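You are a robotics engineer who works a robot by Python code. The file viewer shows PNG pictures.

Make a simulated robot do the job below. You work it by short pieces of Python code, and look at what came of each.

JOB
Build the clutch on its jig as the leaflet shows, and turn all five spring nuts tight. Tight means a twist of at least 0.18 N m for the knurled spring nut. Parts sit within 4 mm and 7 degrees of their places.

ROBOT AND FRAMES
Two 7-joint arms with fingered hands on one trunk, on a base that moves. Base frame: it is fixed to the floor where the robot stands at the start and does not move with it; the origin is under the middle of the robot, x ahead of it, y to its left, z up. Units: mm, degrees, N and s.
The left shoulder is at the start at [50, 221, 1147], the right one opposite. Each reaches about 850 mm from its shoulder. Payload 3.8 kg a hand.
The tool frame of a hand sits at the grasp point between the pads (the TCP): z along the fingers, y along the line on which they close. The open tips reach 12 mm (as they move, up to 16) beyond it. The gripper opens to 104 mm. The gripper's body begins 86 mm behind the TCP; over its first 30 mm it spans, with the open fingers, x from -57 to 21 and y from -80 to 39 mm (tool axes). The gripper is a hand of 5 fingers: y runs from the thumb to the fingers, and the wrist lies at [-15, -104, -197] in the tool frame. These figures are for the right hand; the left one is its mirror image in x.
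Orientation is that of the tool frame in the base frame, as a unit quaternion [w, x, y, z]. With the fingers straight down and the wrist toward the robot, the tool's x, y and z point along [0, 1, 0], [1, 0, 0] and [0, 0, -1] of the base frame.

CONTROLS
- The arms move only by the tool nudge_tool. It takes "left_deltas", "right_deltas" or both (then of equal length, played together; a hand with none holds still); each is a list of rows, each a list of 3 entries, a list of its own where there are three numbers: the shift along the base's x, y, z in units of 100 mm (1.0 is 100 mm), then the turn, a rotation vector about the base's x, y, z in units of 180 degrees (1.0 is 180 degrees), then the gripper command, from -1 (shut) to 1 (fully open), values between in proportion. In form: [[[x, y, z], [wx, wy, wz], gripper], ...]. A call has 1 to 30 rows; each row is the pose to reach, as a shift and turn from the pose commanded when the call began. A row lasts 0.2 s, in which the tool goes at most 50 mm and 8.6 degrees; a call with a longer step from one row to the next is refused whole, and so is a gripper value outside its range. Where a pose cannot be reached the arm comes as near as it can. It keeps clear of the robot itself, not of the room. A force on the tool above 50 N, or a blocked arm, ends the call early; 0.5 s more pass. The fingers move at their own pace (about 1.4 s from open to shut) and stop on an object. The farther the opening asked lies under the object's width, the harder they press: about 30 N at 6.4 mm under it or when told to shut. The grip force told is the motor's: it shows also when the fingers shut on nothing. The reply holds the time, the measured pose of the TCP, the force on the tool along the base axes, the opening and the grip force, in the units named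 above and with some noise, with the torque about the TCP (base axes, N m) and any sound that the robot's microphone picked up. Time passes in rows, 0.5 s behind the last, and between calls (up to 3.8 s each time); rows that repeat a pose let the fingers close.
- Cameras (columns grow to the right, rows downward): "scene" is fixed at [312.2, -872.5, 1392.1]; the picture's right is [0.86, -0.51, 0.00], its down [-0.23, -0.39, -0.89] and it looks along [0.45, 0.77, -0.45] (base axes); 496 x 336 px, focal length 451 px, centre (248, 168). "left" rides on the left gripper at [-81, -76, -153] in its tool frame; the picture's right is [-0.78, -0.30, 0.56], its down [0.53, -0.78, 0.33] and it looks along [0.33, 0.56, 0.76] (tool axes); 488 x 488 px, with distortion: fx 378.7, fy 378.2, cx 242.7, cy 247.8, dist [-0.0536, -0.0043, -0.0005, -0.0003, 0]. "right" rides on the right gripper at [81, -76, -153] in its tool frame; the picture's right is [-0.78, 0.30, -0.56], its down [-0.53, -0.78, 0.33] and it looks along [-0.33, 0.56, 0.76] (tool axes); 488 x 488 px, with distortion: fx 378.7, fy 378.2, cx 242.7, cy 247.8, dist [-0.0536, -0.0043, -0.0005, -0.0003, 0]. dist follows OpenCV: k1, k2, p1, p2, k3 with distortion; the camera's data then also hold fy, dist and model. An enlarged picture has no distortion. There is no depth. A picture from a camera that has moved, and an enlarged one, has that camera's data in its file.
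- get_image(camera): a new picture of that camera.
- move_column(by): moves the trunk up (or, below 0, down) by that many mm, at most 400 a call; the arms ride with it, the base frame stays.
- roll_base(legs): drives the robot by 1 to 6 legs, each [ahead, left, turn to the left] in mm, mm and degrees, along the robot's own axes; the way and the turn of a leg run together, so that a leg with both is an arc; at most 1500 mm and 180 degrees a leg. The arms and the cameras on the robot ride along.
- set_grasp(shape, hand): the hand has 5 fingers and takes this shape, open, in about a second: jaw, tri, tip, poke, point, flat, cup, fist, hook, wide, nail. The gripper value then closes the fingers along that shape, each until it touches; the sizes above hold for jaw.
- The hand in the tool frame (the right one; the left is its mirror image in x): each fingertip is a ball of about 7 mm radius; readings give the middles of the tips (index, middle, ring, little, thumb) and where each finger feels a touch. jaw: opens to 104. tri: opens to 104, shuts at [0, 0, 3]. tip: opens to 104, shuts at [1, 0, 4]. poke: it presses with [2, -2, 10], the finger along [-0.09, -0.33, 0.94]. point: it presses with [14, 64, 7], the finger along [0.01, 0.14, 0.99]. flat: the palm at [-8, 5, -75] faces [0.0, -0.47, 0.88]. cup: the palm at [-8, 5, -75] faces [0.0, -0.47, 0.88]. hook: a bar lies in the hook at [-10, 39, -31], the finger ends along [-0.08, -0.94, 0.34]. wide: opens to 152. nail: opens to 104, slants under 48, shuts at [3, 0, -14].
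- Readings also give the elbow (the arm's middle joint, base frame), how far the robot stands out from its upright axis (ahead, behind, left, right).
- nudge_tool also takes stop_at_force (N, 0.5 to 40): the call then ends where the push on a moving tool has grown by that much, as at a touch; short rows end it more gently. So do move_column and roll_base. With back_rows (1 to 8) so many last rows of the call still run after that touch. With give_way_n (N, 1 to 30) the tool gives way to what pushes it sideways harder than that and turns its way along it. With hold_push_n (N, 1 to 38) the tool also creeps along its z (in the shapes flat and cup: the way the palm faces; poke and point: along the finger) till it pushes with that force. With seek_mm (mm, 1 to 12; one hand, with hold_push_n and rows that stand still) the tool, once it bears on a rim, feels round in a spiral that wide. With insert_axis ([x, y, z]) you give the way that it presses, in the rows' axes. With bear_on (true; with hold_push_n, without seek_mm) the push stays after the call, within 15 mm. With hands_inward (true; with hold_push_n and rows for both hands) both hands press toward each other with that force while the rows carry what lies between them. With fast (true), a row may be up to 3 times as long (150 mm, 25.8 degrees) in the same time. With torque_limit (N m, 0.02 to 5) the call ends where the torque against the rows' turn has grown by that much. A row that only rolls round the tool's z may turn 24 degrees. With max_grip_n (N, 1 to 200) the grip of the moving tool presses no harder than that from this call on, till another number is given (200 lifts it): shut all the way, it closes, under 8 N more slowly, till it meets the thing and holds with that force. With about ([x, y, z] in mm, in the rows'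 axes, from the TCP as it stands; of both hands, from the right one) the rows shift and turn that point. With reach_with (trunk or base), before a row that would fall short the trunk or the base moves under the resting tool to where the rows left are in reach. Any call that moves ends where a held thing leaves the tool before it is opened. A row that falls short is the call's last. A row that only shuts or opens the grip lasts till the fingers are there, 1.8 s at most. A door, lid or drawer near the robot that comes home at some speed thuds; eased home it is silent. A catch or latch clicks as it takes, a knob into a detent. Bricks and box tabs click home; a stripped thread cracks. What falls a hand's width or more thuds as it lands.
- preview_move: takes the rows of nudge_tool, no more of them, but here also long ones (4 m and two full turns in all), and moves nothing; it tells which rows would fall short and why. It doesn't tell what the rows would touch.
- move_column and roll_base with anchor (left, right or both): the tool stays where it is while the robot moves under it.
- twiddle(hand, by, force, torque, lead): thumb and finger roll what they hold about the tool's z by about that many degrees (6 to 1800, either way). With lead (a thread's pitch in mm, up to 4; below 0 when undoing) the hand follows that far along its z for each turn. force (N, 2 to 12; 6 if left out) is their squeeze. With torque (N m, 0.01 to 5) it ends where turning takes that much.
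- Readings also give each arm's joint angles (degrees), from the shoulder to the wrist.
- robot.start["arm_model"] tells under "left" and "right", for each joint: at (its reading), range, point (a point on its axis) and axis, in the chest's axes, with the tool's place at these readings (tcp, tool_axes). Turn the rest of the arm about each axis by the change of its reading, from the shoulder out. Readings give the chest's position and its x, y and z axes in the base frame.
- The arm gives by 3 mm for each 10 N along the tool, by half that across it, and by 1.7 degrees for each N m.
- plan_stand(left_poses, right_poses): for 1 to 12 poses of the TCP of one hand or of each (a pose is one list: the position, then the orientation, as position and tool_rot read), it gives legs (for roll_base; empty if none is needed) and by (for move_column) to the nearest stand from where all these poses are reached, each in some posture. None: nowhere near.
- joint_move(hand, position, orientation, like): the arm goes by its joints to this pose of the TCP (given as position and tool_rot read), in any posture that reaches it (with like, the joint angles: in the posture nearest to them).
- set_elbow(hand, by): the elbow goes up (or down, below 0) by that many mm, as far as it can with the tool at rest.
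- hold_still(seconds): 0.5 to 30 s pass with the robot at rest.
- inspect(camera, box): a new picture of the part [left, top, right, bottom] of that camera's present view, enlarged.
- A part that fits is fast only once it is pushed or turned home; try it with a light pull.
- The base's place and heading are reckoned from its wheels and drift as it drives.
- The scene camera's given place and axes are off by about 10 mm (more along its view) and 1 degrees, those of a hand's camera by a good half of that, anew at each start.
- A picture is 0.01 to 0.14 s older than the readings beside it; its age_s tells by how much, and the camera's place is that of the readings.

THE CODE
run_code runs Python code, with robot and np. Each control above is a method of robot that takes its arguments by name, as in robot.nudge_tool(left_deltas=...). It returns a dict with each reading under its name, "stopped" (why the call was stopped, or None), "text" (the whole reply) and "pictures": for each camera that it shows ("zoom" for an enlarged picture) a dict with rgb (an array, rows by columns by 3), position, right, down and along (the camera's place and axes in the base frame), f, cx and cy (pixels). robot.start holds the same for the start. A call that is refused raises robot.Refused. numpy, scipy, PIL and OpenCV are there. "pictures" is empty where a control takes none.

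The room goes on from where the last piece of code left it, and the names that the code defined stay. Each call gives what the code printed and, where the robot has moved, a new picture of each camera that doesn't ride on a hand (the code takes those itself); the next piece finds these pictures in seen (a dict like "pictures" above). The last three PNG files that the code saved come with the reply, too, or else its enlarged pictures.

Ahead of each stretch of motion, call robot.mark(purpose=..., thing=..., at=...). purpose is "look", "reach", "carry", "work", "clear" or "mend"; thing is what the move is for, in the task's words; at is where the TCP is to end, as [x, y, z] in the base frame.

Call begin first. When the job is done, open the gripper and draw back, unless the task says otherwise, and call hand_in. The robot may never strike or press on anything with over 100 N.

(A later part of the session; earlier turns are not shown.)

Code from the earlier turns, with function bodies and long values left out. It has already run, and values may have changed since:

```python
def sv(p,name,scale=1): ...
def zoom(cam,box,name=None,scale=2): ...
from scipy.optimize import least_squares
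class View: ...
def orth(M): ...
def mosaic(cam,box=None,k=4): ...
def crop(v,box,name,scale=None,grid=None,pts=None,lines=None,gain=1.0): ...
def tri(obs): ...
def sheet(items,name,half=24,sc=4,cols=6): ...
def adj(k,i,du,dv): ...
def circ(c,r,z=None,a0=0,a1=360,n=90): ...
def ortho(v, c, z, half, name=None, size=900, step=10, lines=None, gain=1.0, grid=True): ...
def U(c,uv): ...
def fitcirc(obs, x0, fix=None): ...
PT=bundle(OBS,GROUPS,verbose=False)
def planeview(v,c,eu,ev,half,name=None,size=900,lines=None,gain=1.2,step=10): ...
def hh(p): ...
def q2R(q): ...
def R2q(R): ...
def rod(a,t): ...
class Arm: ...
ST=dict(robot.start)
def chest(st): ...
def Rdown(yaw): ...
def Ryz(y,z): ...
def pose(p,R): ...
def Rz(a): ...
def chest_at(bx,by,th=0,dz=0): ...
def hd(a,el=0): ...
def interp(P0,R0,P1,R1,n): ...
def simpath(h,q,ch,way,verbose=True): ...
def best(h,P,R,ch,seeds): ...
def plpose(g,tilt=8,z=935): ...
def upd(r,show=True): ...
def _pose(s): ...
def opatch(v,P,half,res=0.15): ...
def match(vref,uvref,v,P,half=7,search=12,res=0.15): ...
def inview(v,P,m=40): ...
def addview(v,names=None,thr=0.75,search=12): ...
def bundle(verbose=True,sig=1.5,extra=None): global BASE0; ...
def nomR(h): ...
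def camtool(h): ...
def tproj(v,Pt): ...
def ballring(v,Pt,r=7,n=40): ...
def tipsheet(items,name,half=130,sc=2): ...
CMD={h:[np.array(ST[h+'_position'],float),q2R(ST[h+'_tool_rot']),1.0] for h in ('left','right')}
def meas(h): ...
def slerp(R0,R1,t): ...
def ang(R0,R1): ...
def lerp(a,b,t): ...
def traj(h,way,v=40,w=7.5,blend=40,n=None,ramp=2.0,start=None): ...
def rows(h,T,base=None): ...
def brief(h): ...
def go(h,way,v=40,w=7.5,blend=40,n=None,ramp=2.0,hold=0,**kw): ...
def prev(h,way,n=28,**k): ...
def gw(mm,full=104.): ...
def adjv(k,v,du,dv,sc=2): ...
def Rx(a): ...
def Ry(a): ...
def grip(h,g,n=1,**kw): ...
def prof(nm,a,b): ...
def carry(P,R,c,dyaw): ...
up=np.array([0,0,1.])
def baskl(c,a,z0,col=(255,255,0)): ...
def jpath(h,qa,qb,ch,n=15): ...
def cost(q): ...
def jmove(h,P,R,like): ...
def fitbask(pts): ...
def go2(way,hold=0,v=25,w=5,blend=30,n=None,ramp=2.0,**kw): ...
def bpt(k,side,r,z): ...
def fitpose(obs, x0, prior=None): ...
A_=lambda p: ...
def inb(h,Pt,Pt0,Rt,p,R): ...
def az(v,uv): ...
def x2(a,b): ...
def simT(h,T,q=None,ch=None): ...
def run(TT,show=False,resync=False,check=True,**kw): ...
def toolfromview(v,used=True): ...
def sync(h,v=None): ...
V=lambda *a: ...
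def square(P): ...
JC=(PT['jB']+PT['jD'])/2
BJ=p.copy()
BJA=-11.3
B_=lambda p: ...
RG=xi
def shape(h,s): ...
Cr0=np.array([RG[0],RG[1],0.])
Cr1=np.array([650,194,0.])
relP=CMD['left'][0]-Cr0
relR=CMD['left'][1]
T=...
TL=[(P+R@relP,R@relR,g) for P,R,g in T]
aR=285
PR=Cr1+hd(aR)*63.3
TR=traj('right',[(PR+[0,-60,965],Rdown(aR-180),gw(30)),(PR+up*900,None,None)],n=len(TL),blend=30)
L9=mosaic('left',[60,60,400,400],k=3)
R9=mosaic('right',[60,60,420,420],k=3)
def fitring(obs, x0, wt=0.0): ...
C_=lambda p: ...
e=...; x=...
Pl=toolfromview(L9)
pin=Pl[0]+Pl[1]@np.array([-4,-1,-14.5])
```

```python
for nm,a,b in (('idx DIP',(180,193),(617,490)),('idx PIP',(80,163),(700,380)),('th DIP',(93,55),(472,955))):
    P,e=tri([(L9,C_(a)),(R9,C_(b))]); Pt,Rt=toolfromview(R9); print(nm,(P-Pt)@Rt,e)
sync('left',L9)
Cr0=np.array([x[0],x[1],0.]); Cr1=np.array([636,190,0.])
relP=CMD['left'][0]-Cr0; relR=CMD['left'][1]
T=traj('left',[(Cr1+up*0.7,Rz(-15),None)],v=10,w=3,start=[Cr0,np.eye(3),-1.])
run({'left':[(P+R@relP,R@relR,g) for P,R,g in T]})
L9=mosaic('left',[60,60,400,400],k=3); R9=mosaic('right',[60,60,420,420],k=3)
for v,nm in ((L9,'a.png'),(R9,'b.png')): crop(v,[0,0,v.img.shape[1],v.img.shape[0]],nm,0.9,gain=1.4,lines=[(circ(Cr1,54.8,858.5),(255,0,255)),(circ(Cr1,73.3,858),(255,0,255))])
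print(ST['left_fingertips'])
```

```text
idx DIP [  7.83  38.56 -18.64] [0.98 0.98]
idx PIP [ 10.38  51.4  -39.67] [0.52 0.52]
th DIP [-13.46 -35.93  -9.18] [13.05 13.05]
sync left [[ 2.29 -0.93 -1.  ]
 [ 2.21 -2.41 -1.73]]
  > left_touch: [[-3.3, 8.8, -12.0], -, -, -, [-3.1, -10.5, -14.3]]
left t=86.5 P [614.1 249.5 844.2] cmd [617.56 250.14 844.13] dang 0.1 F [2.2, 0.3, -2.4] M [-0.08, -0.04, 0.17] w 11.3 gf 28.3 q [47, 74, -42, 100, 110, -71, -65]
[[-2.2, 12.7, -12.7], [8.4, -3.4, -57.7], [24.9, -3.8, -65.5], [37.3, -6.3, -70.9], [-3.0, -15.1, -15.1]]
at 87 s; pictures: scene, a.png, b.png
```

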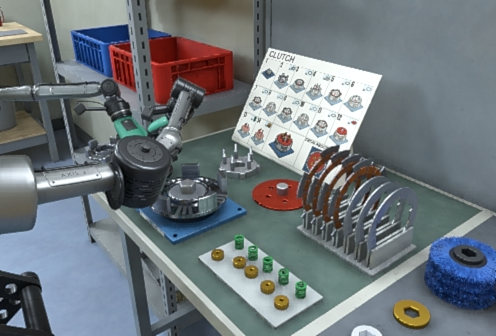

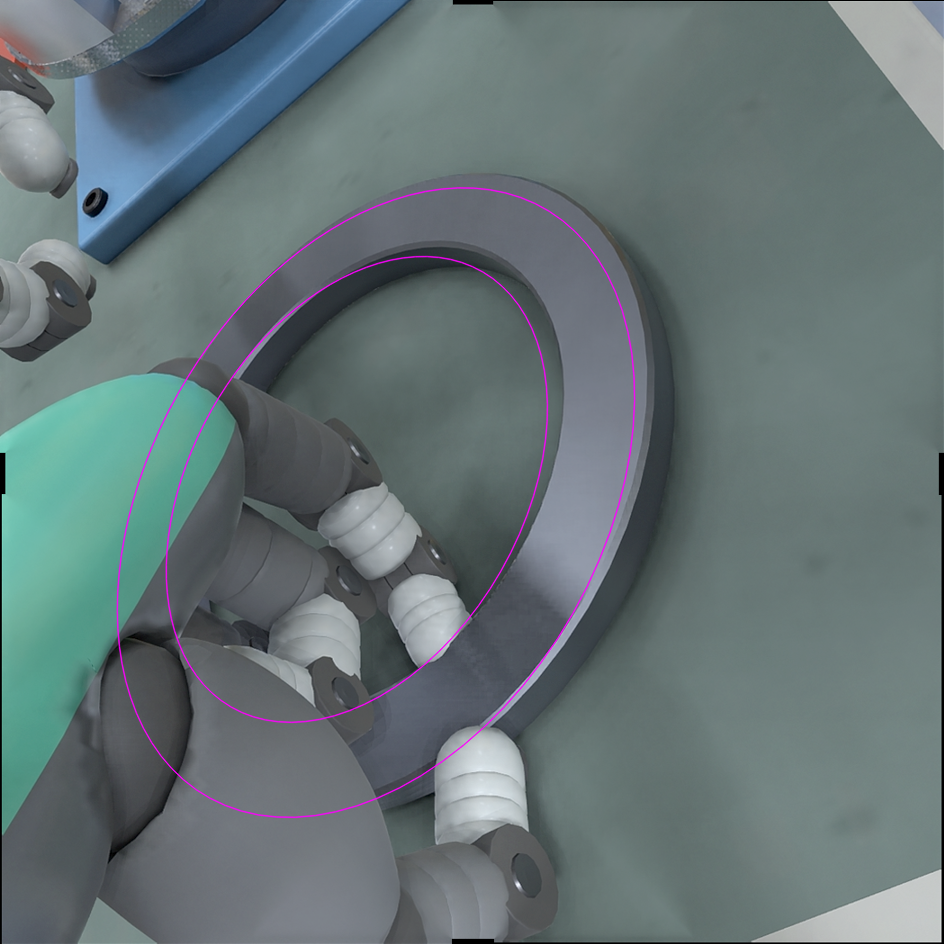

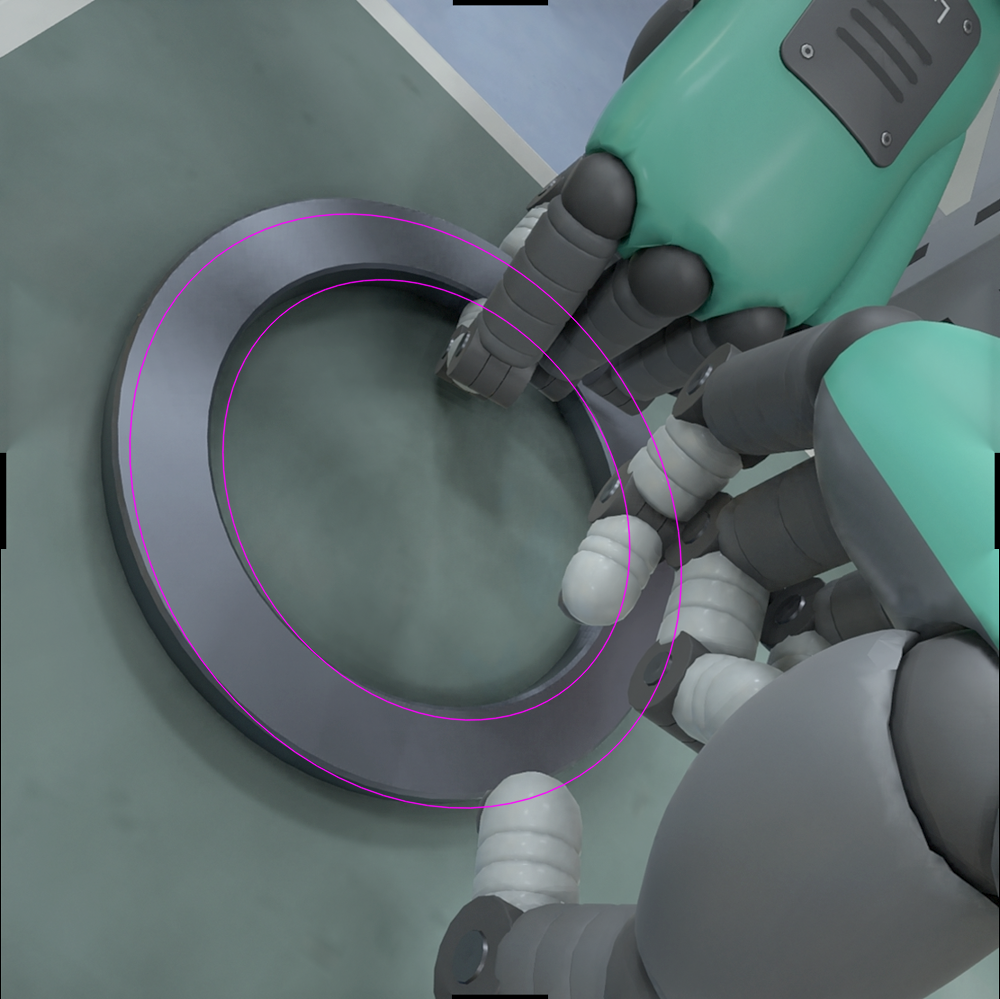

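```python
CMD['left'][0]=CMD['left'][0]-Rz(-15)@np.array([2.25,-1.7,-1.4])
x,e=fitring([(L9,C_([(564,400),(535,520),(430,244),(320,288),(530,290),(485,600)]),54.8,0),(R9,C_([(208,440),(280,625),(450,711),(350,266),(245,325),(560,670)]),54.8,0),
(L9,C_([(470,174),(300,245),(654,390),(570,640),(610,232)]),73.3,-0.8),(R9,C_([(330,198),(118,440),(250,730),(180,268),(450,801)]),73.3,-0.8)],[632,190,858,0,0]); print(x,e)
Pl=toolfromview(L9); th=Pl[0]+Pl[1]@np.array(ST['left_fingertips'][4]); pin=Pl[0]+Pl[1]@np.array([-2.6,-1,-14.5])
aP=np.degrees(np.arctan2(*(pin-x[:3])[[1,0]])); aT=np.degrees(np.arctan2(*(th-x[:3])[[1,0]])); print('left pinch',pin,aP,'thumb',aT)
Cr=np.array([x[0],x[1],0.])
aR=aP+187.0; RR=Rdown(aR-180-7)
PR=Cr+hd(aR)*64.0-RR@np.array([2.0,-0.5,0])
print(PR,aR,simpath('right',np.array(ST['right_joint angles']),chest(ST),[('g',PR+up*843,RR)]))
robot.mark(purpose='reach',thing='black ring',at=[float(PR[0]),float(PR[1]),843])
go('right',[(PR+up*875,RR,None),(PR+up*852,None,None)],v=12,blend=8)
r=go('right',[(PR+up*838,None,None)],n=8,ramp=0.5,stop_at_force=2.5); print(ST['right_fingertips'])
R9=mosaic('right',[60,60,420,420],k=3)
crop(R9,[0,0,R9.img.shape[1],R9.img.shape[0]],'b.png',0.9,gain=1.4,lines=[(circ(Cr,54.8,858.5),(255,0,255)),(circ(Cr,73.3,858),(255,0,255))])
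```

```text
[631.92 189.14 858.39   0.02   0.01] [ 0.51 -0.04 -0.28 -0.2  -0.24 -0.86 -0.27  0.28  0.2   0.43 -0.29 -0.32 -0.08  1.53  0.66  0.65  0.93  0.79 -1.16  1.42 -1.14  0.54  0.    0.  ]
left pinch [611.88 251.71 858.02] 107.76328863669119 thumb 106.74164722863078
  g        err 0.0 marg 17 step 4 [ 81.  -6. -73.  51.  95. -71. -58.] [ 492. -213. 1039.]
[660.48 132.11   0.  ] 294.7632886366912 [('g', np.float64(0.002527362450931231), np.float64(17.162427787458114), array([ 80.97,  -5.84, -72.98,  51.42,  94.65, -71.22, -58.28]))]
  > left_touch: [[-3.0, 9.4, -12.1], -, -, -, [-3.6, -10.4, -14.8]]
right t=88.4 P [658.5 132.7 854.3] cmd [660.48 132.11 852.  ] dang 0.3 F [-0.5, -0.2, 0.5] M [0.0, 0.0, -0.02] w 30.0 gf 0.0 q [87, -4, -82, 54, 105, -67, -57]
  > left_touch: [[-3.2, 8.9, -11.7], -, -, -, [-2.2, -9.7, -14.1]]
  > right_touch: [[6.0, 17.7, -6.5], -, -, -, -]
  > stopped in row 8 (right hand): the force on the tool changed by as much as was asked; the commanded pose now lies on the row's line, as far along as the tool got
STOPPED: stopped in row 8 (right hand): the force on the tool changed by as much as was asked; the commanded pose now lies on the row's line, as far along as the tool got
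right t=90.5 P [659.2 131.3 843.4] cmd [659.2 131.3 843.4] dang 0.0 F [-0.1, -0.2, 1.0] M [-0.02, -0.01, 0.0] w 30.1 gf 0.0 q [86, -4, -82, 53, 104, -66, -58]
[[1.6, 22.1, -14.1], [-8.8, -3.8, -47.2], [-25.4, -7.2, -54.7], [-35.8, -7.5, -62.1], [2.0, -23.0, -14.7]]
at 90 s; pictures: scene, b.png
```

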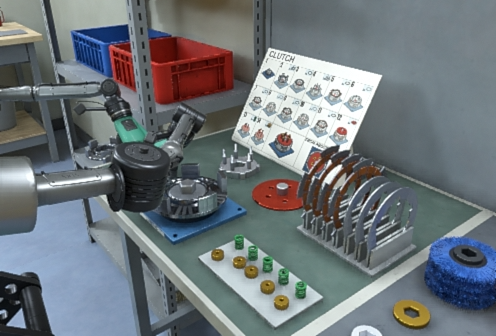

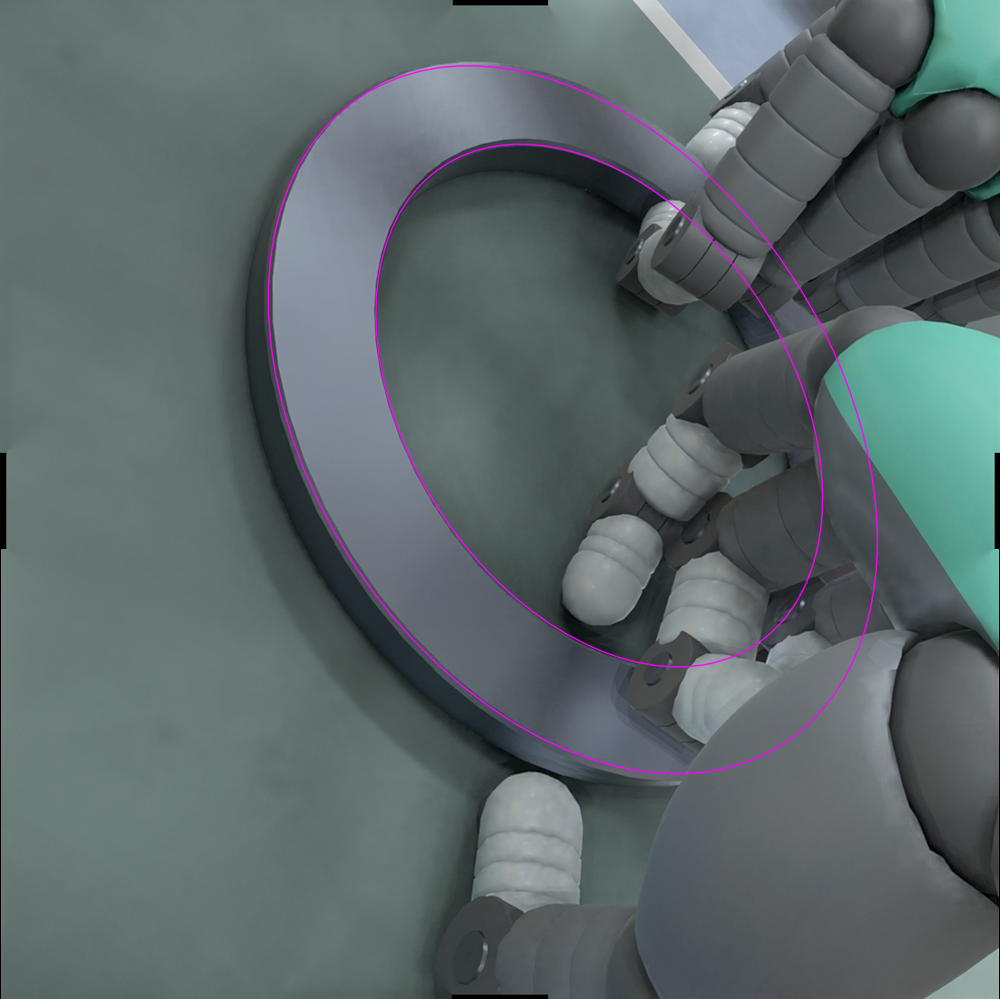

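```python
r=grip('right',-1,n=5,hold_push_n=3,max_grip_n=28,resync=True); print(ST['right_fingertips'])
if ST['right_grasp_force']>15:
    CMD['right'][0][2]-=0.9
    OBJ=[Cr.copy(),np.eye(3),-1.]; REL={h:(CMD[h][0]-Cr,CMD[h][1].copy()) for h in ('left','right')}
    robot.mark(purpose='carry',thing='black ring',at=[634,11,903])
    go2([(Cr+up*14,None,None)],v=4,hold=2)
    print(ST['left_fingertips'],ST['right_fingertips'])
L9=mosaic('left',[60,60,400,400],k=3); R9=mosaic('right',[60,60,420,420],k=3)
for v,nm in ((L9,'a.png'),(R9,'b.png')): crop(v,[0,0,v.img.shape[1],v.img.shape[0]],nm,0.9,gain=1.4,lines=[(circ(Cr,54.8,872),(255,0,255)),(circ(Cr,73.3,871.5),(255,0,255))])
```

```text
> left_touch: [[-2.5, 8.7, -11.5], -, -, -, [-1.7, -10.5, -14.7]]
  > right_mean force: [-1.89, -2.44, 3.75]
  > right_touch: [[0.5, 9.4, -8.6], -, -, -, [3.1, -10.9, -11.0]]
right t=93.0 P [658.9 131.3 844.4] cmd [658.9 131.3 844.4] dang 0.0 F [-3.1, -2.8, 3.7] M [0.05, 0.02, 0.18] w 13.6 gf 28.3 q [86, -4, -82, 53, 104, -67, -58]
[[4.6, 14.2, -13.3], [-8.8, -1.7, -58.7], [-24.6, -4.8, -64.9], [-36.8, -5.5, -70.5], [2.2, -15.6, -14.6]]
  > left_mean force: [3.27, -0.53, -4.21]
  > left_touch: [[-3.2, 8.8, -12.3], -, -, -, [-1.4, -10.2, -13.2]]
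  > right_mean force: [-3.43, 0.62, -2.35]
  > right_touch: [[-0.3, 9.0, -7.9], -, -, -, [3.2, -11.4, -12.1]]
left t=94.6 P [615.7 250.3 854.9] cmd [615.82 252.36 859.53] dang 0.3 F [3.6, -1.3, -3.9] M [0.0, -0.02, 0.22] w 10.9 gf 28.1 q [48, 74, -42, 101, 110, -72, -64]
right t=94.6 P [659.6 131.2 855.4] cmd [658.9 131.3 857.5] dang 0.2 F [-3.6, 0.2, -1.8] M [0.12, -0.05, 0.13] w 12.8 gf 28.4 q [88, -4, -84, 54, 107, -66, -58]
[[-2.2, 12.7, -12.7], [8.4, -3.4, -57.7], [24.9, -3.8, -65.5], [37.3, -6.3, -70.9], [-0.8, -15.3, -14.9]] [[4.6, 14.2, -13.3], [-8.8, -1.7, -58.7], [-24.6, -4.8, -64.9], [-36.7, -6.0, -71.0], [2.2, -15.6, -14.6]]
at 95 s; pictures: scene, a.png, b.png
```

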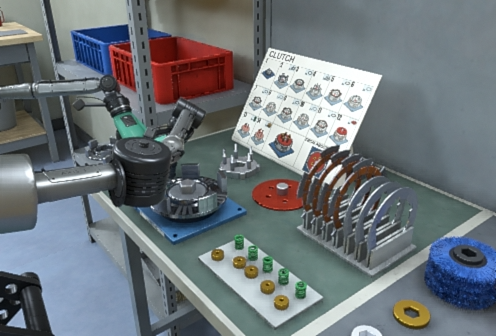

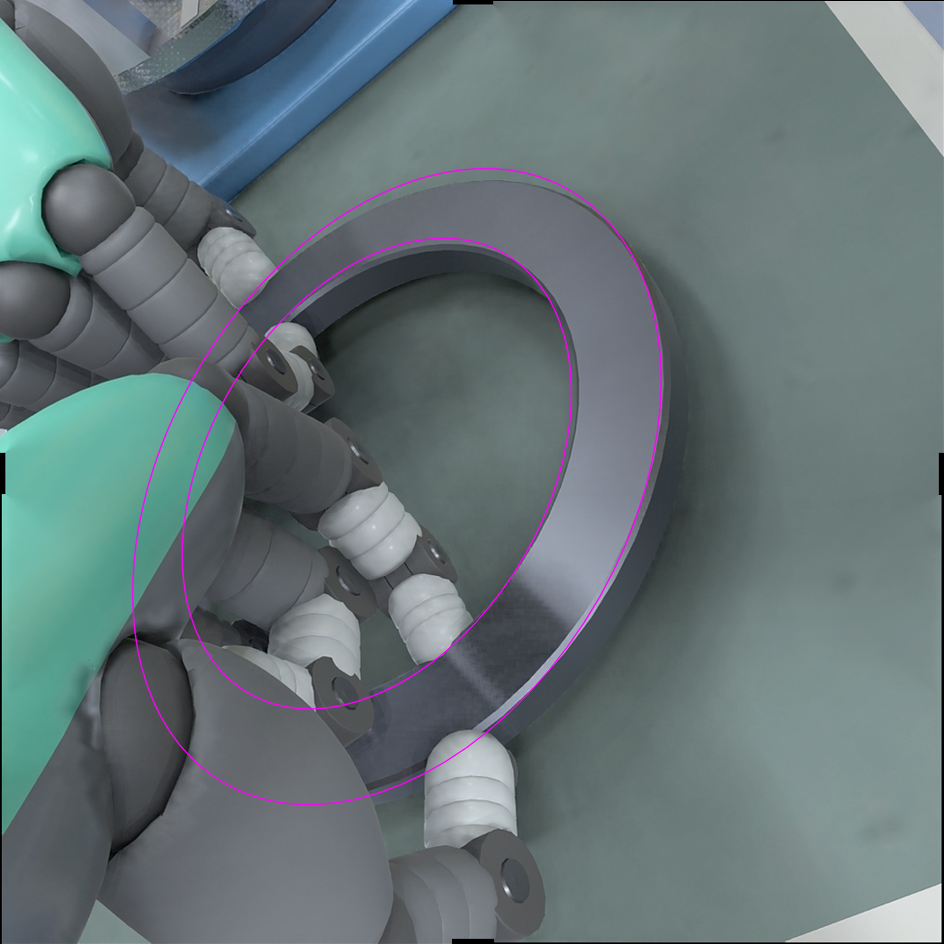

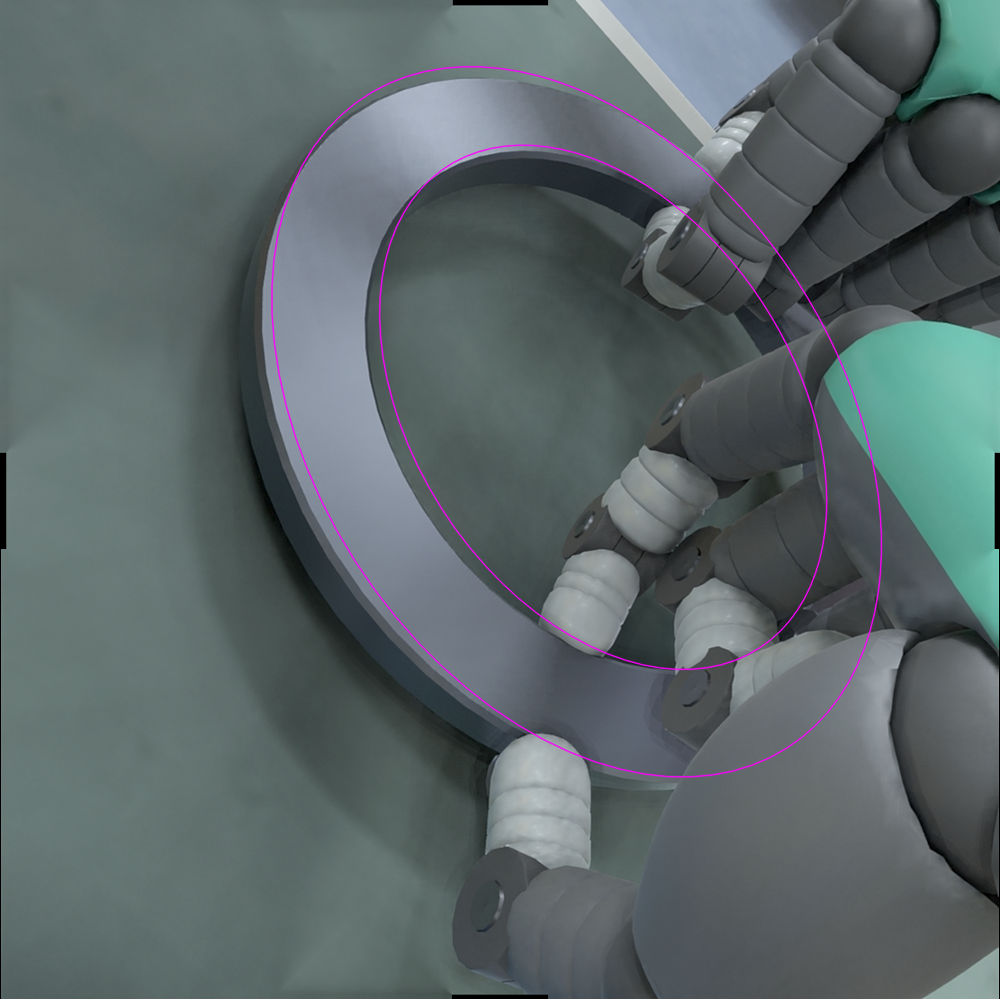

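```python
x,e=fitring([(L9,C_([(578,400),(545,520),(450,250),(340,290),(545,295),(490,605)]),54.8,0),(R9,C_([(366,320),(420,500),(520,605),(520,152),(420,195),(650,668)]),54.8,0),
(L9,C_([(495,181),(340,240),(663,390),(570,645),(620,240)]),73.3,-0.8),(R9,C_([(480,79),(262,300),(350,590),(330,135),(480,720)]),73.3,-0.8)],[632,190,868,0,0]); print(x,np.abs(e).max())
for h,v in (('left',L9),('right',R9)):
    Pl=toolfromview(v); tips=Pl[0]+np.array(ST[h+'_fingertips'])[[0,4]]@Pl[1].T; print(h,np.degrees(np.arctan2(*(tips-x[:3])[:,[1,0]].T))%360,np.linalg.norm((tips-x[:3])[:,:2],axis=1),tips[:,2]-x[2])
Cr=x[:3].copy()
OBJ=[Cr.copy(),np.eye(3),-1.]; REL={h:(CMD[h][0]-Cr,CMD[h][1].copy()) for h in ('left','right')}
```

```text
[632.37 189.31 870.01  -0.02  -0.05] 1.9009113542054195
left [107.85 104.28] [51.31 79.06] [-0.9  1.3]
right [292.19 292.26] [49.9 79.8] [-1.44 -0.26]
at 95 s; pictures: none, as the robot has not moved
```

```python
JC[:2]=[653.3,-51.0]
Rt_=Rz(6.2)@rod(np.array([1.,0,0]),-0.03)
go2([(np.r_[Cr[:2]+[2,-10],945],Rz(1),None),(np.r_[JC[:2]+[0,12],958],Rt_,None),(np.r_[JC[:2],942],None,None)],v=24,w=3,blend=28,ramp=3,hold=1)
L9=mosaic('left',[60,60,400,488],k=3); R9=mosaic('right',[60,60,420,488],k=3)
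for v,nm in ((L9,'a.png'),(R9,'b.png')): crop(v,[0,0,v.img.shape[1],v.img.shape[0]],nm,0.9,gain=1.4,lines=[(circ(JC,54.8,942),(255,0,255)),(circ(JC,73.3,941.2),(255,0,255))]+baskl(BJ,BJA,BJ[2])[:5])
```

```text
> left_touch: [[-2.5, 8.6, -11.9], -, -, -, [-1.4, -9.7, -13.6]]
  > right_touch: [[0.2, 8.6, -7.7], -, -, -, [2.7, -11.4, -13.1]]
left t=98.1 P [629.5   7.5 926.1] cmd [630.08   9.55 929.64] dang 0.5 F [3.9, 0.0, -4.3] M [0.0, -0.03, 0.22] w 11.0 gf 28.1 q [66, 44, -52, 111, 84, -74, -17]
right t=98.1 P [ 687.4 -103.6  927.8] cmd [ 685.98 -106.16  931.24] dang 0.4 F [-3.0, 0.7, -2.6] M [0.13, 0.03, 0.16] w 12.6 gf 27.6 q [93, 30, -80, 74, 117, -84, -71]
at 98 s; pictures: scene, a.png, b.png
```

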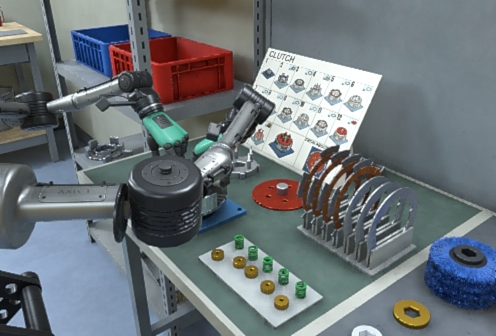

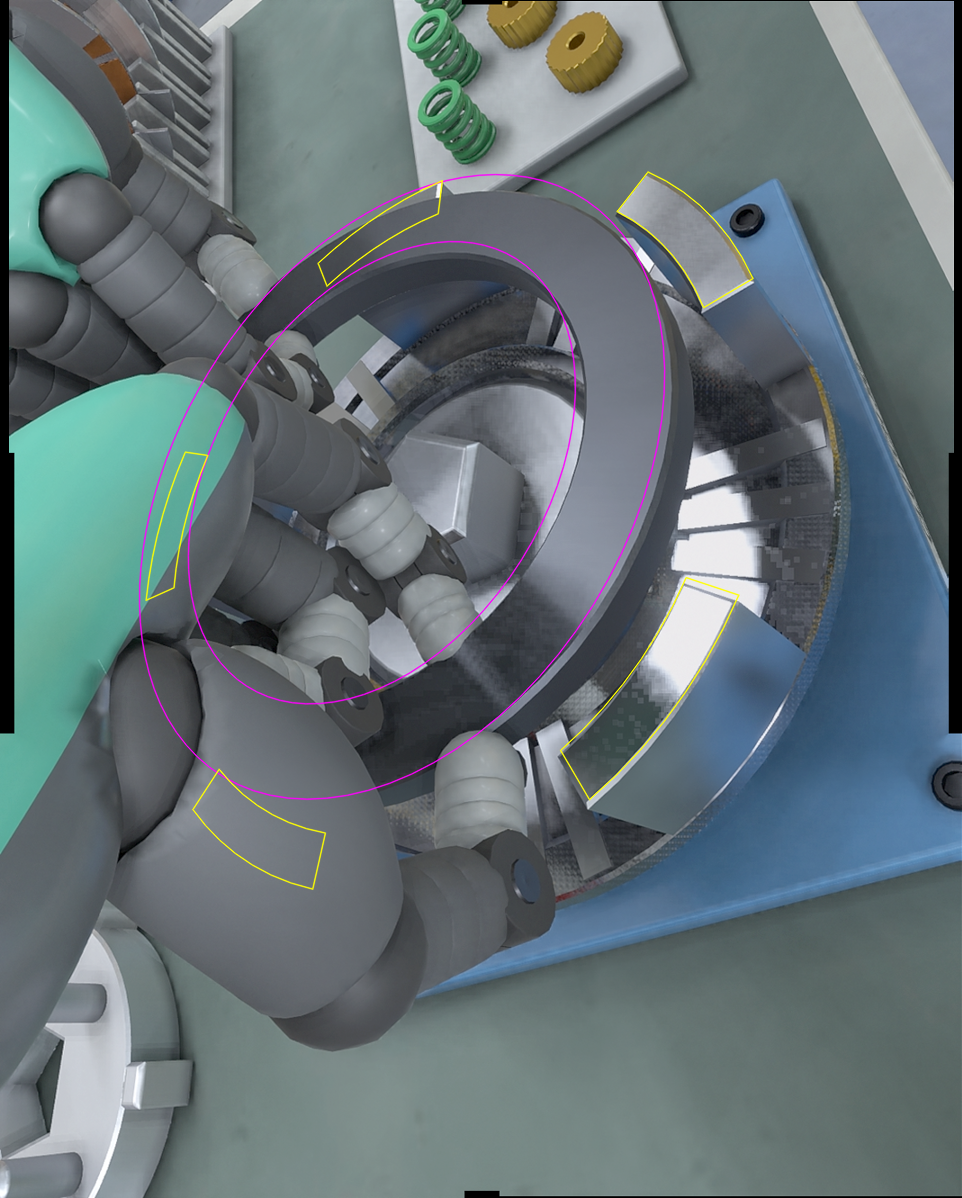

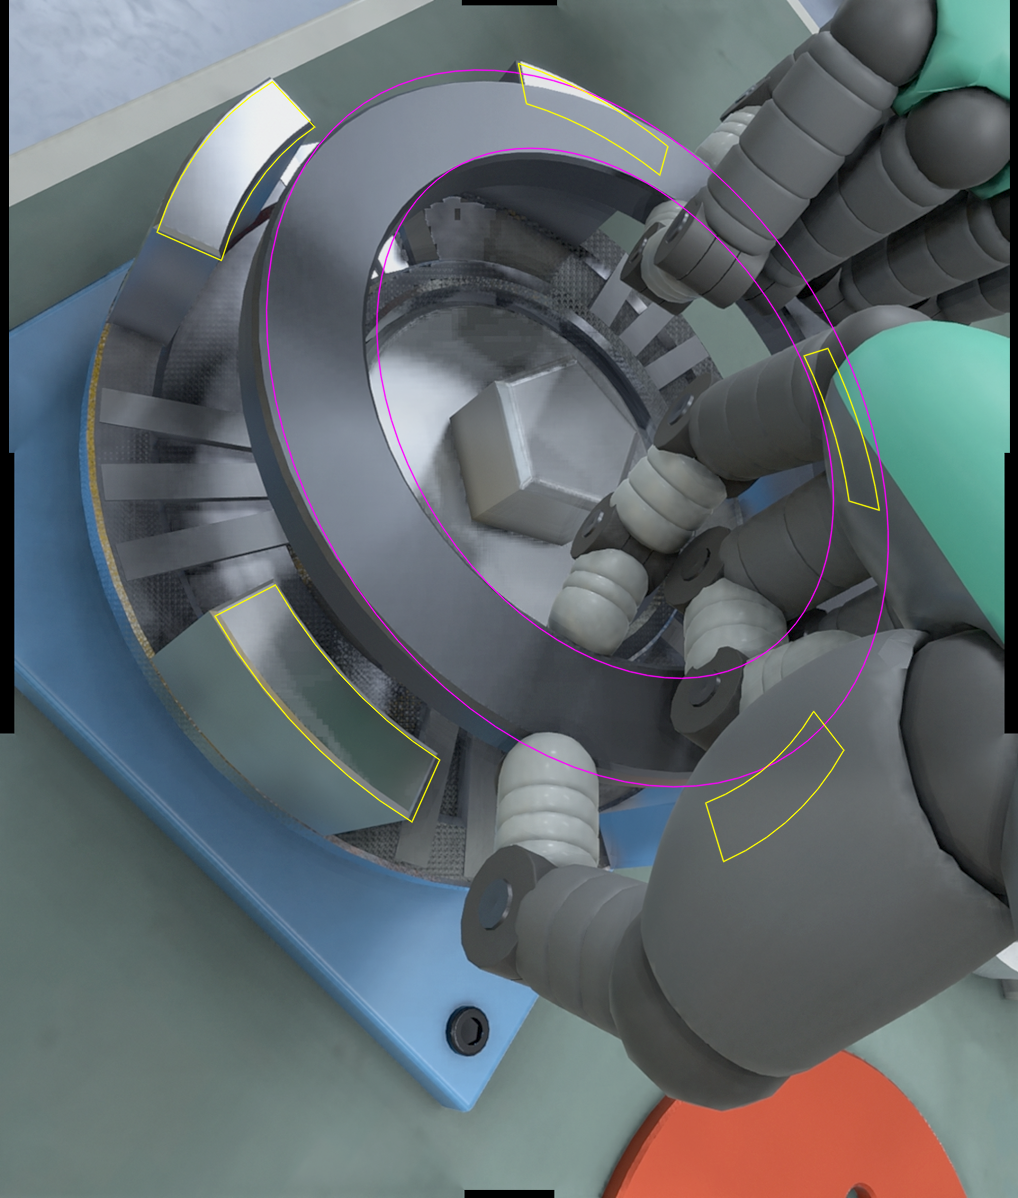

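```python
x,e=fitring([(L9,C_([(585,400),(552,520),(455,254),(345,295),(550,297),(495,605)]),54.8,0),(R9,C_([(364,340),(420,510),(520,610),(530,153),(420,200),(660,672)]),54.8,0),
(L9,C_([(500,191),(345,246),(670,390),(575,648),(625,246)]),73.3,-0.8),(R9,C_([(485,81),(258,320),(350,600),(330,140),(480,724)]),73.3,-0.8)],[653,-51,942,0,0]); print(x,np.abs(e).max())
for h,v in (('left',L9),('right',R9)):
    Pl=toolfromview(v); tips=Pl[0]+np.array(ST[h+'_fingertips'])[[0,4]]@Pl[1].T; print(h,np.degrees(np.arctan2(*(tips-BJ)[:,[1,0]].T))%360,np.linalg.norm((tips-BJ)[:,:2],axis=1),tips[:,2]-x[2])
```

```text
[653.26 -50.16 940.32  -0.03  -0.04] 1.674643305281137
left [113.9  110.36] [52.21 80.  ] [-1.78 -0.24]
right [300.62 299.24] [48.9  79.07] [-0.16  1.32]
at 98 s; pictures: none, as the robot has not moved
```

```python
r=go2([(OBJ[0]+np.array([-0.4,-0.4,-25.5]),None,None)],v=4,ramp=1,stop_at_force=3)
L9=mosaic('left',[60,60,400,488],k=3); R9=mosaic('right',[60,60,420,488],k=3)
for v,nm in ((L9,'a.png'),(R9,'b.png')): crop(v,[0,0,v.img.shape[1],v.img.shape[0]],nm,0.8,gain=1.4,lines=[(circ(BJ,54.8,915),(255,0,255)),(circ(BJ,73.3,914.2),(255,0,255))])
```

```text
> left_touch: [[-2.7, 9.4, -11.8], -, -, -, [-1.1, -9.5, -13.8]]
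  > right_touch: [[-0.1, 8.6, -7.1], -, -, -, [4.6, -10.8, -11.7]]
left t=100.2 P [630.    7.6 899.9] cmd [629.68   9.15 904.14] dang 0.4 F [3.4, 0.8, -4.2] M [0.01, 0.05, 0.18] w 11.0 gf 27.7 q [64, 44, -53, 111, 82, -71, -19]
right t=100.2 P [ 686.  -105.6  903.9] cmd [ 685.58 -106.56  905.74] dang 0.3 F [-3.8, 0.0, -1.4] M [0.13, 0.0, 0.17] w 12.5 gf 27.9 q [91, 30, -80, 74, 115, -82, -72]
at 100 s; pictures: scene, a.png, b.png
```

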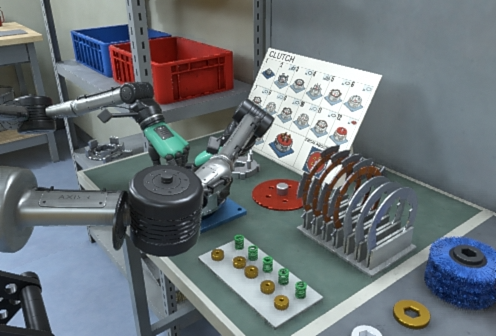

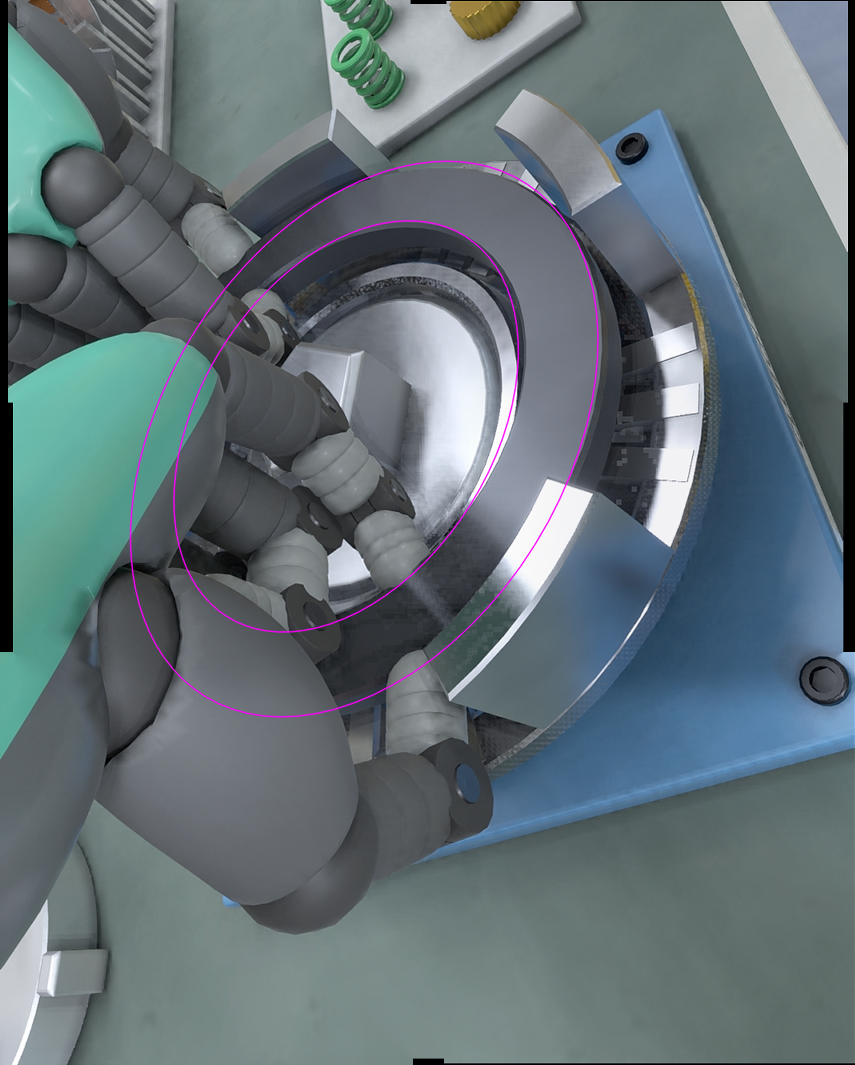

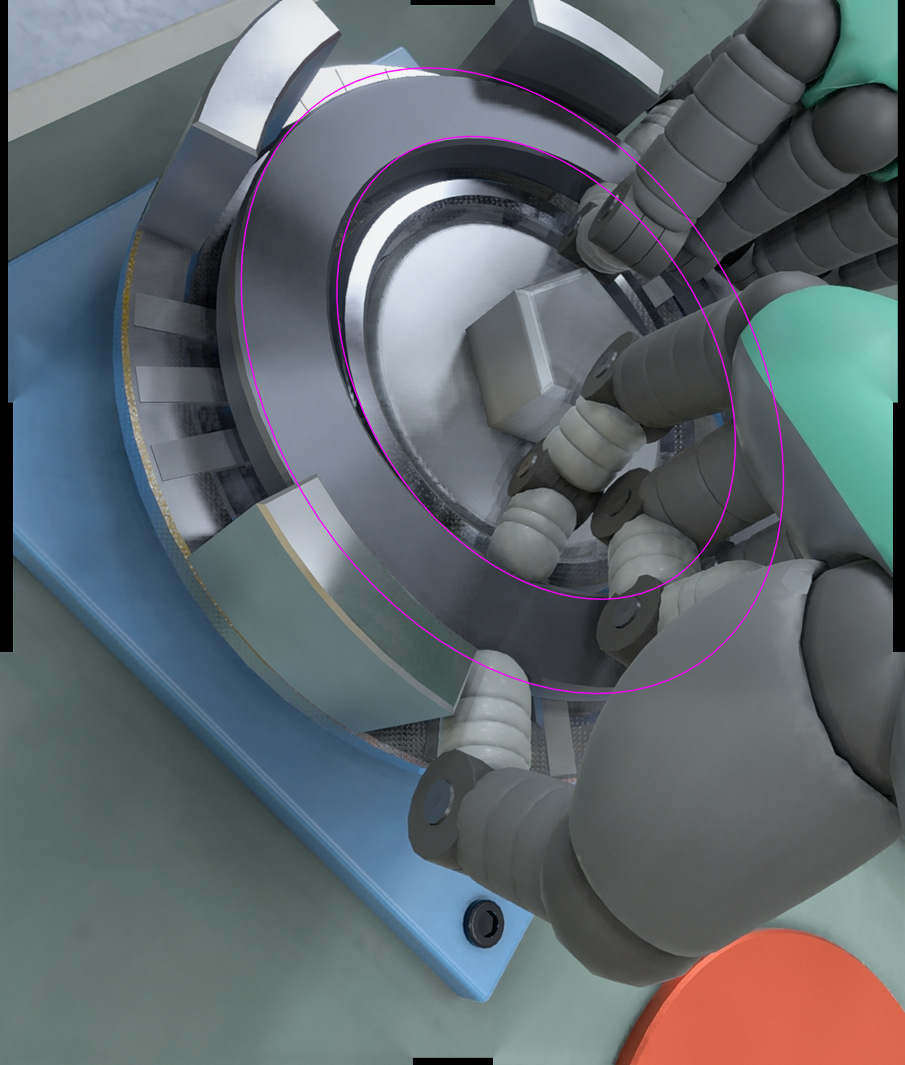

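```python
robot.mark(purpose='clear',thing='black ring',at=[630,8,960])
Pl,Rl,_=CMD['left']; Pr,Rr,_=CMD['right']
run({'left':[(Pl-up*0.5,Rl,-1),(Pl-up*0.8,Rl,-1)]+[(Pl-up*0.8,Rl,gw(25))]*3,'right':[(Pr-up*1.5,Rr,-1),(Pr-up*2.8,Rr,-1)]+[(Pr-up*2.8,Rr,gw(25))]*3})
print(ST['left_fingertips'],ST['right_fingertips'])
L9=mosaic('left',[60,60,400,488],k=3); R9=mosaic('right',[60,60,420,488],k=3)
for v,nm in ((L9,'a.png'),(R9,'b.png')): crop(v,[0,0,v.img.shape[1],v.img.shape[0]],nm,0.8,gain=1.4,lines=[(circ(BJ,54.8,902),(255,0,255)),(circ(BJ,73.3,901.2),(255,0,255))])
```

```text
> left_mean force: [0.15, 1.15, 0.09]
  > left_touch: [[-0.2, 43.3, -21.0], -, -, -, -]
  > right_mean force: [0.03, -0.02, -0.22]
left t=102.5 P [629.    6.8 901.5] cmd [629.68   9.15 903.34] dang 0.4 F [0.8, 1.3, 0.4] M [-0.04, 0.0, 0.01] w 25.2 gf 0.1 q [64, 44, -53, 111, 82, -71, -19]
right t=102.5 P [ 687.  -106.2  901.4] cmd [ 685.58 -106.56  902.94] dang 0.4 F [0.1, 0.1, -0.6] M [-0.03, -0.04, -0.01] w 25.4 gf 0.1 q [91, 30, -80, 74, 115, -82, -72]
[[-2.3, 19.0, -14.0], [9.6, -3.5, -47.2], [24.7, -6.5, -56.5], [37.2, -7.5, -63.1], [-2.2, -21.0, -14.6]] [[2.5, 18.9, -14.3], [-8.6, -2.9, -47.6], [-25.4, -7.2, -55.3], [-37.4, -7.7, -61.7], [2.4, -20.9, -15.5]]
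at 102 s; pictures: scene, a.png, b.png
```

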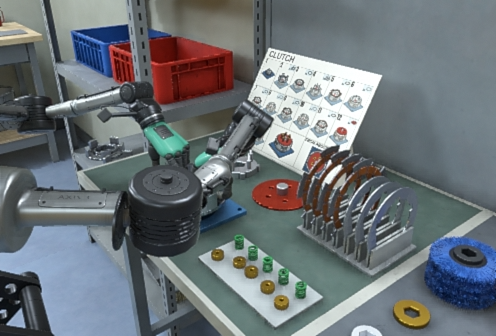

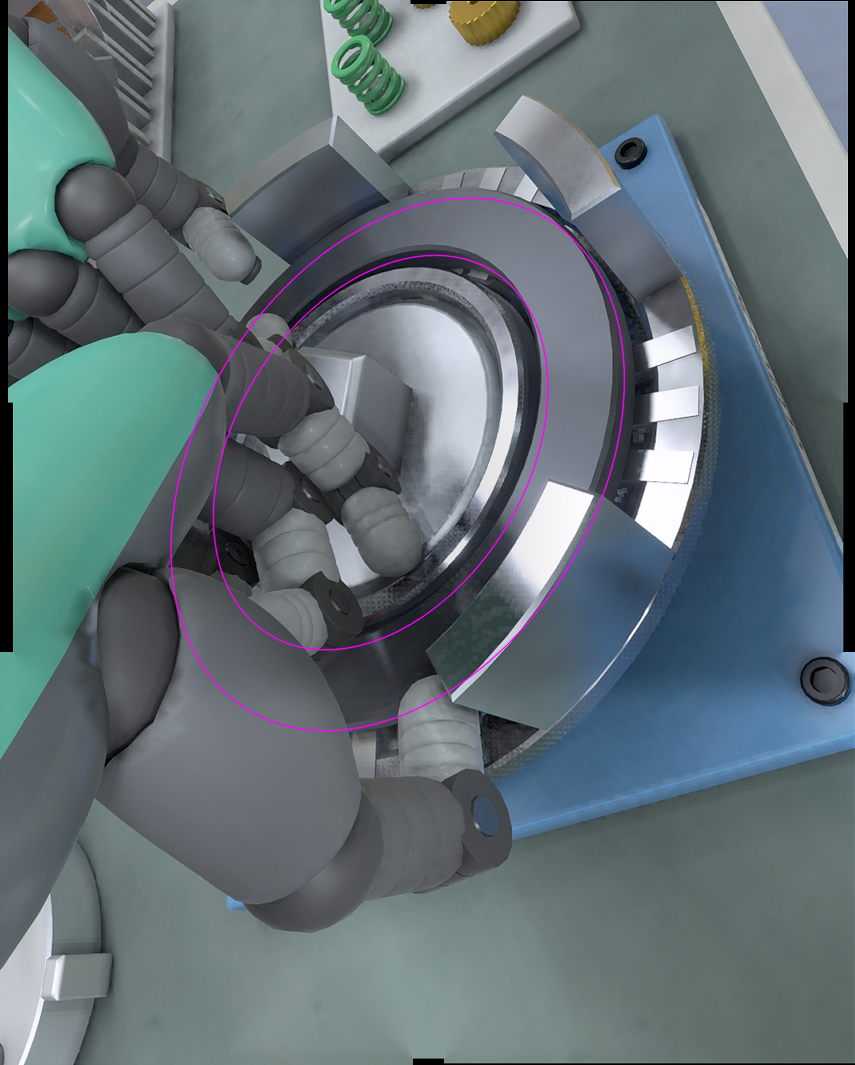

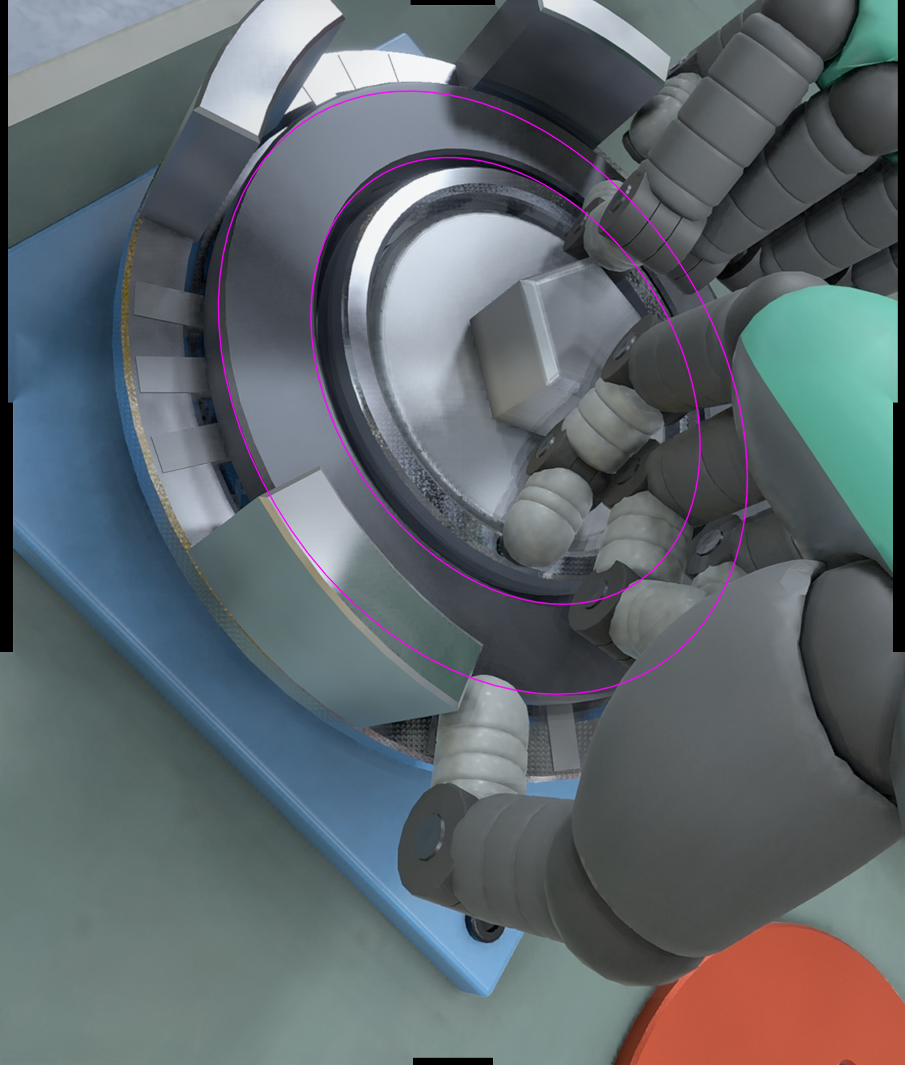

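```python
x,e=fitring([(L9,A_([(541,400),(515,500),(430,246),(340,270),(510,280),(420,612)]),54.8,0),(R9,A_([(316,320),(350,450),(450,555),(450,149),(360,185),(560,597)]),54.8,0),
(L9,A_([(470,188),(340,236),(618,380),(570,226)]),73.3,-0.8),(R9,A_([(410,82),(222,320),(300,125),(560,702)]),73.3,-0.8)],[653,-51,903,0,0]); print(x,np.abs(e).max())
sync('left',L9); sync('right',R9)
SPH=np.array([[88,-87,-168,30],[45,-95,-185,20],[-15,-104,-197,55],[-15,-70,-150,48],[-17,-30,-105,38],[-17,10,-90,36],[0,-45,-65,22],[6,35,-40,13],[-20,30,-50,25],[0,-25,-28,12],[0,0,0,14]],float)
def sph(h,P,R):
    S=SPH[:,:3]*([1,1,1] if h=='right' else [-1,1,1]); return P+S@R.T
def gap(a,b):
    A_s,B_s=sph('left',a[0],a[1]),sph('right',b[0],b[1])
    D=np.linalg.norm(A_s[:,None]-B_s[None],axis=2)-SPH[:,3][:,None]-SPH[:,3][None]; i=np.unravel_index(D.argmin(),D.shape); return round(D.min()),int(i[0]),int(i[1])
hs=np.array([PT['st%d'%i] for i in range(5)]); HC=hs.mean(0); HA=np.mean(np.degrees(np.arctan2(*(hs-HC)[:,[1,0]].T))%72); HR=np.linalg.norm(hs-HC,axis=1).mean(); print(HC,HA,HR)
def hubposes(HC,HA,z,lean=18,yw=18):
    a=HA-72
    RL=Rdown(a-yw)@Ry(-lean)@Rx(0); RR=Rdown(a+yw)@Ry(lean)@Rx(0)
    c=np.array([HC[0],HC[1],z])
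    return (c+hd(a+72)*HR-RL@np.array([-0.5,0,3.3]),RL),(c+hd(a-72)*HR-RR@np.array([0.5,0,3.3]),RR)
(PL,RL),(PR,RR)=hubposes(HC,HA,882)
print(PL,PR,'wrists',sph('left',PL,RL)[2],sph('right',PR,RR)[2],gap((PL,RL),(PR,RR)))
TL=traj('left',[(CMD['left'][0]+up*50,None,None),(PL+[-30,45,85],RL,None)],v=30,blend=20,n=18); TR=traj('right',[(CMD['right'][0]+up*50,None,None),(PR+[-30,-45,85],RR,None)],v=30,blend=20,n=18)
print([gap(a,b) for a,b in zip(TL,TR)]); print(simT('left',TL)[:3],simT('right',TR)[:3])
print(max(ang(a[1],b[1]) for a,b in zip(TR[:-1],TR[1:])))
```

```text
[652.17 -50.9  904.56   0.01   0.01] 2.8017090202792048
sync left [[-0.68 -2.35 -1.84]
 [-0.07 -0.9  -1.71]]
sync right [[ 1.42  0.36 -1.54]
 [ 2.23  0.24 -1.47]]
[854.18  68.   910.69] 70.77654963889331 37.917893780720135
[867.16 105.22 884.98] [865.56  30.27 884.98] wrists [ 793.7   210.41 1067.71] [ 787.67  -71.69 1067.71] (8, 0, 0)
[(16, 8, 8), (16, 8, 8), (20, 8, 8), (24, 8, 8), (30, 8, 7), (36, 8, 7), (43, 8, 7), (49, 7, 7), (54, 7, 7), (61, 7, 7), (69, 7, 7), (77, 7, 7), (87, 7, 7), (97, 7, 7), (107, 7, 7), (107, 0, 0), (100, 0, 0), (98, 0, 0)]
(np.float64(0.0006142326673533258), np.float64(33.117530908600685), np.float64(4.386835193506855)) (np.float64(0.0017412710436430262), np.float64(30.014614010152016), np.float64(8.704628684152073))
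6.793897801212925
at 102 s; pictures: none, as the robot has not moved
```

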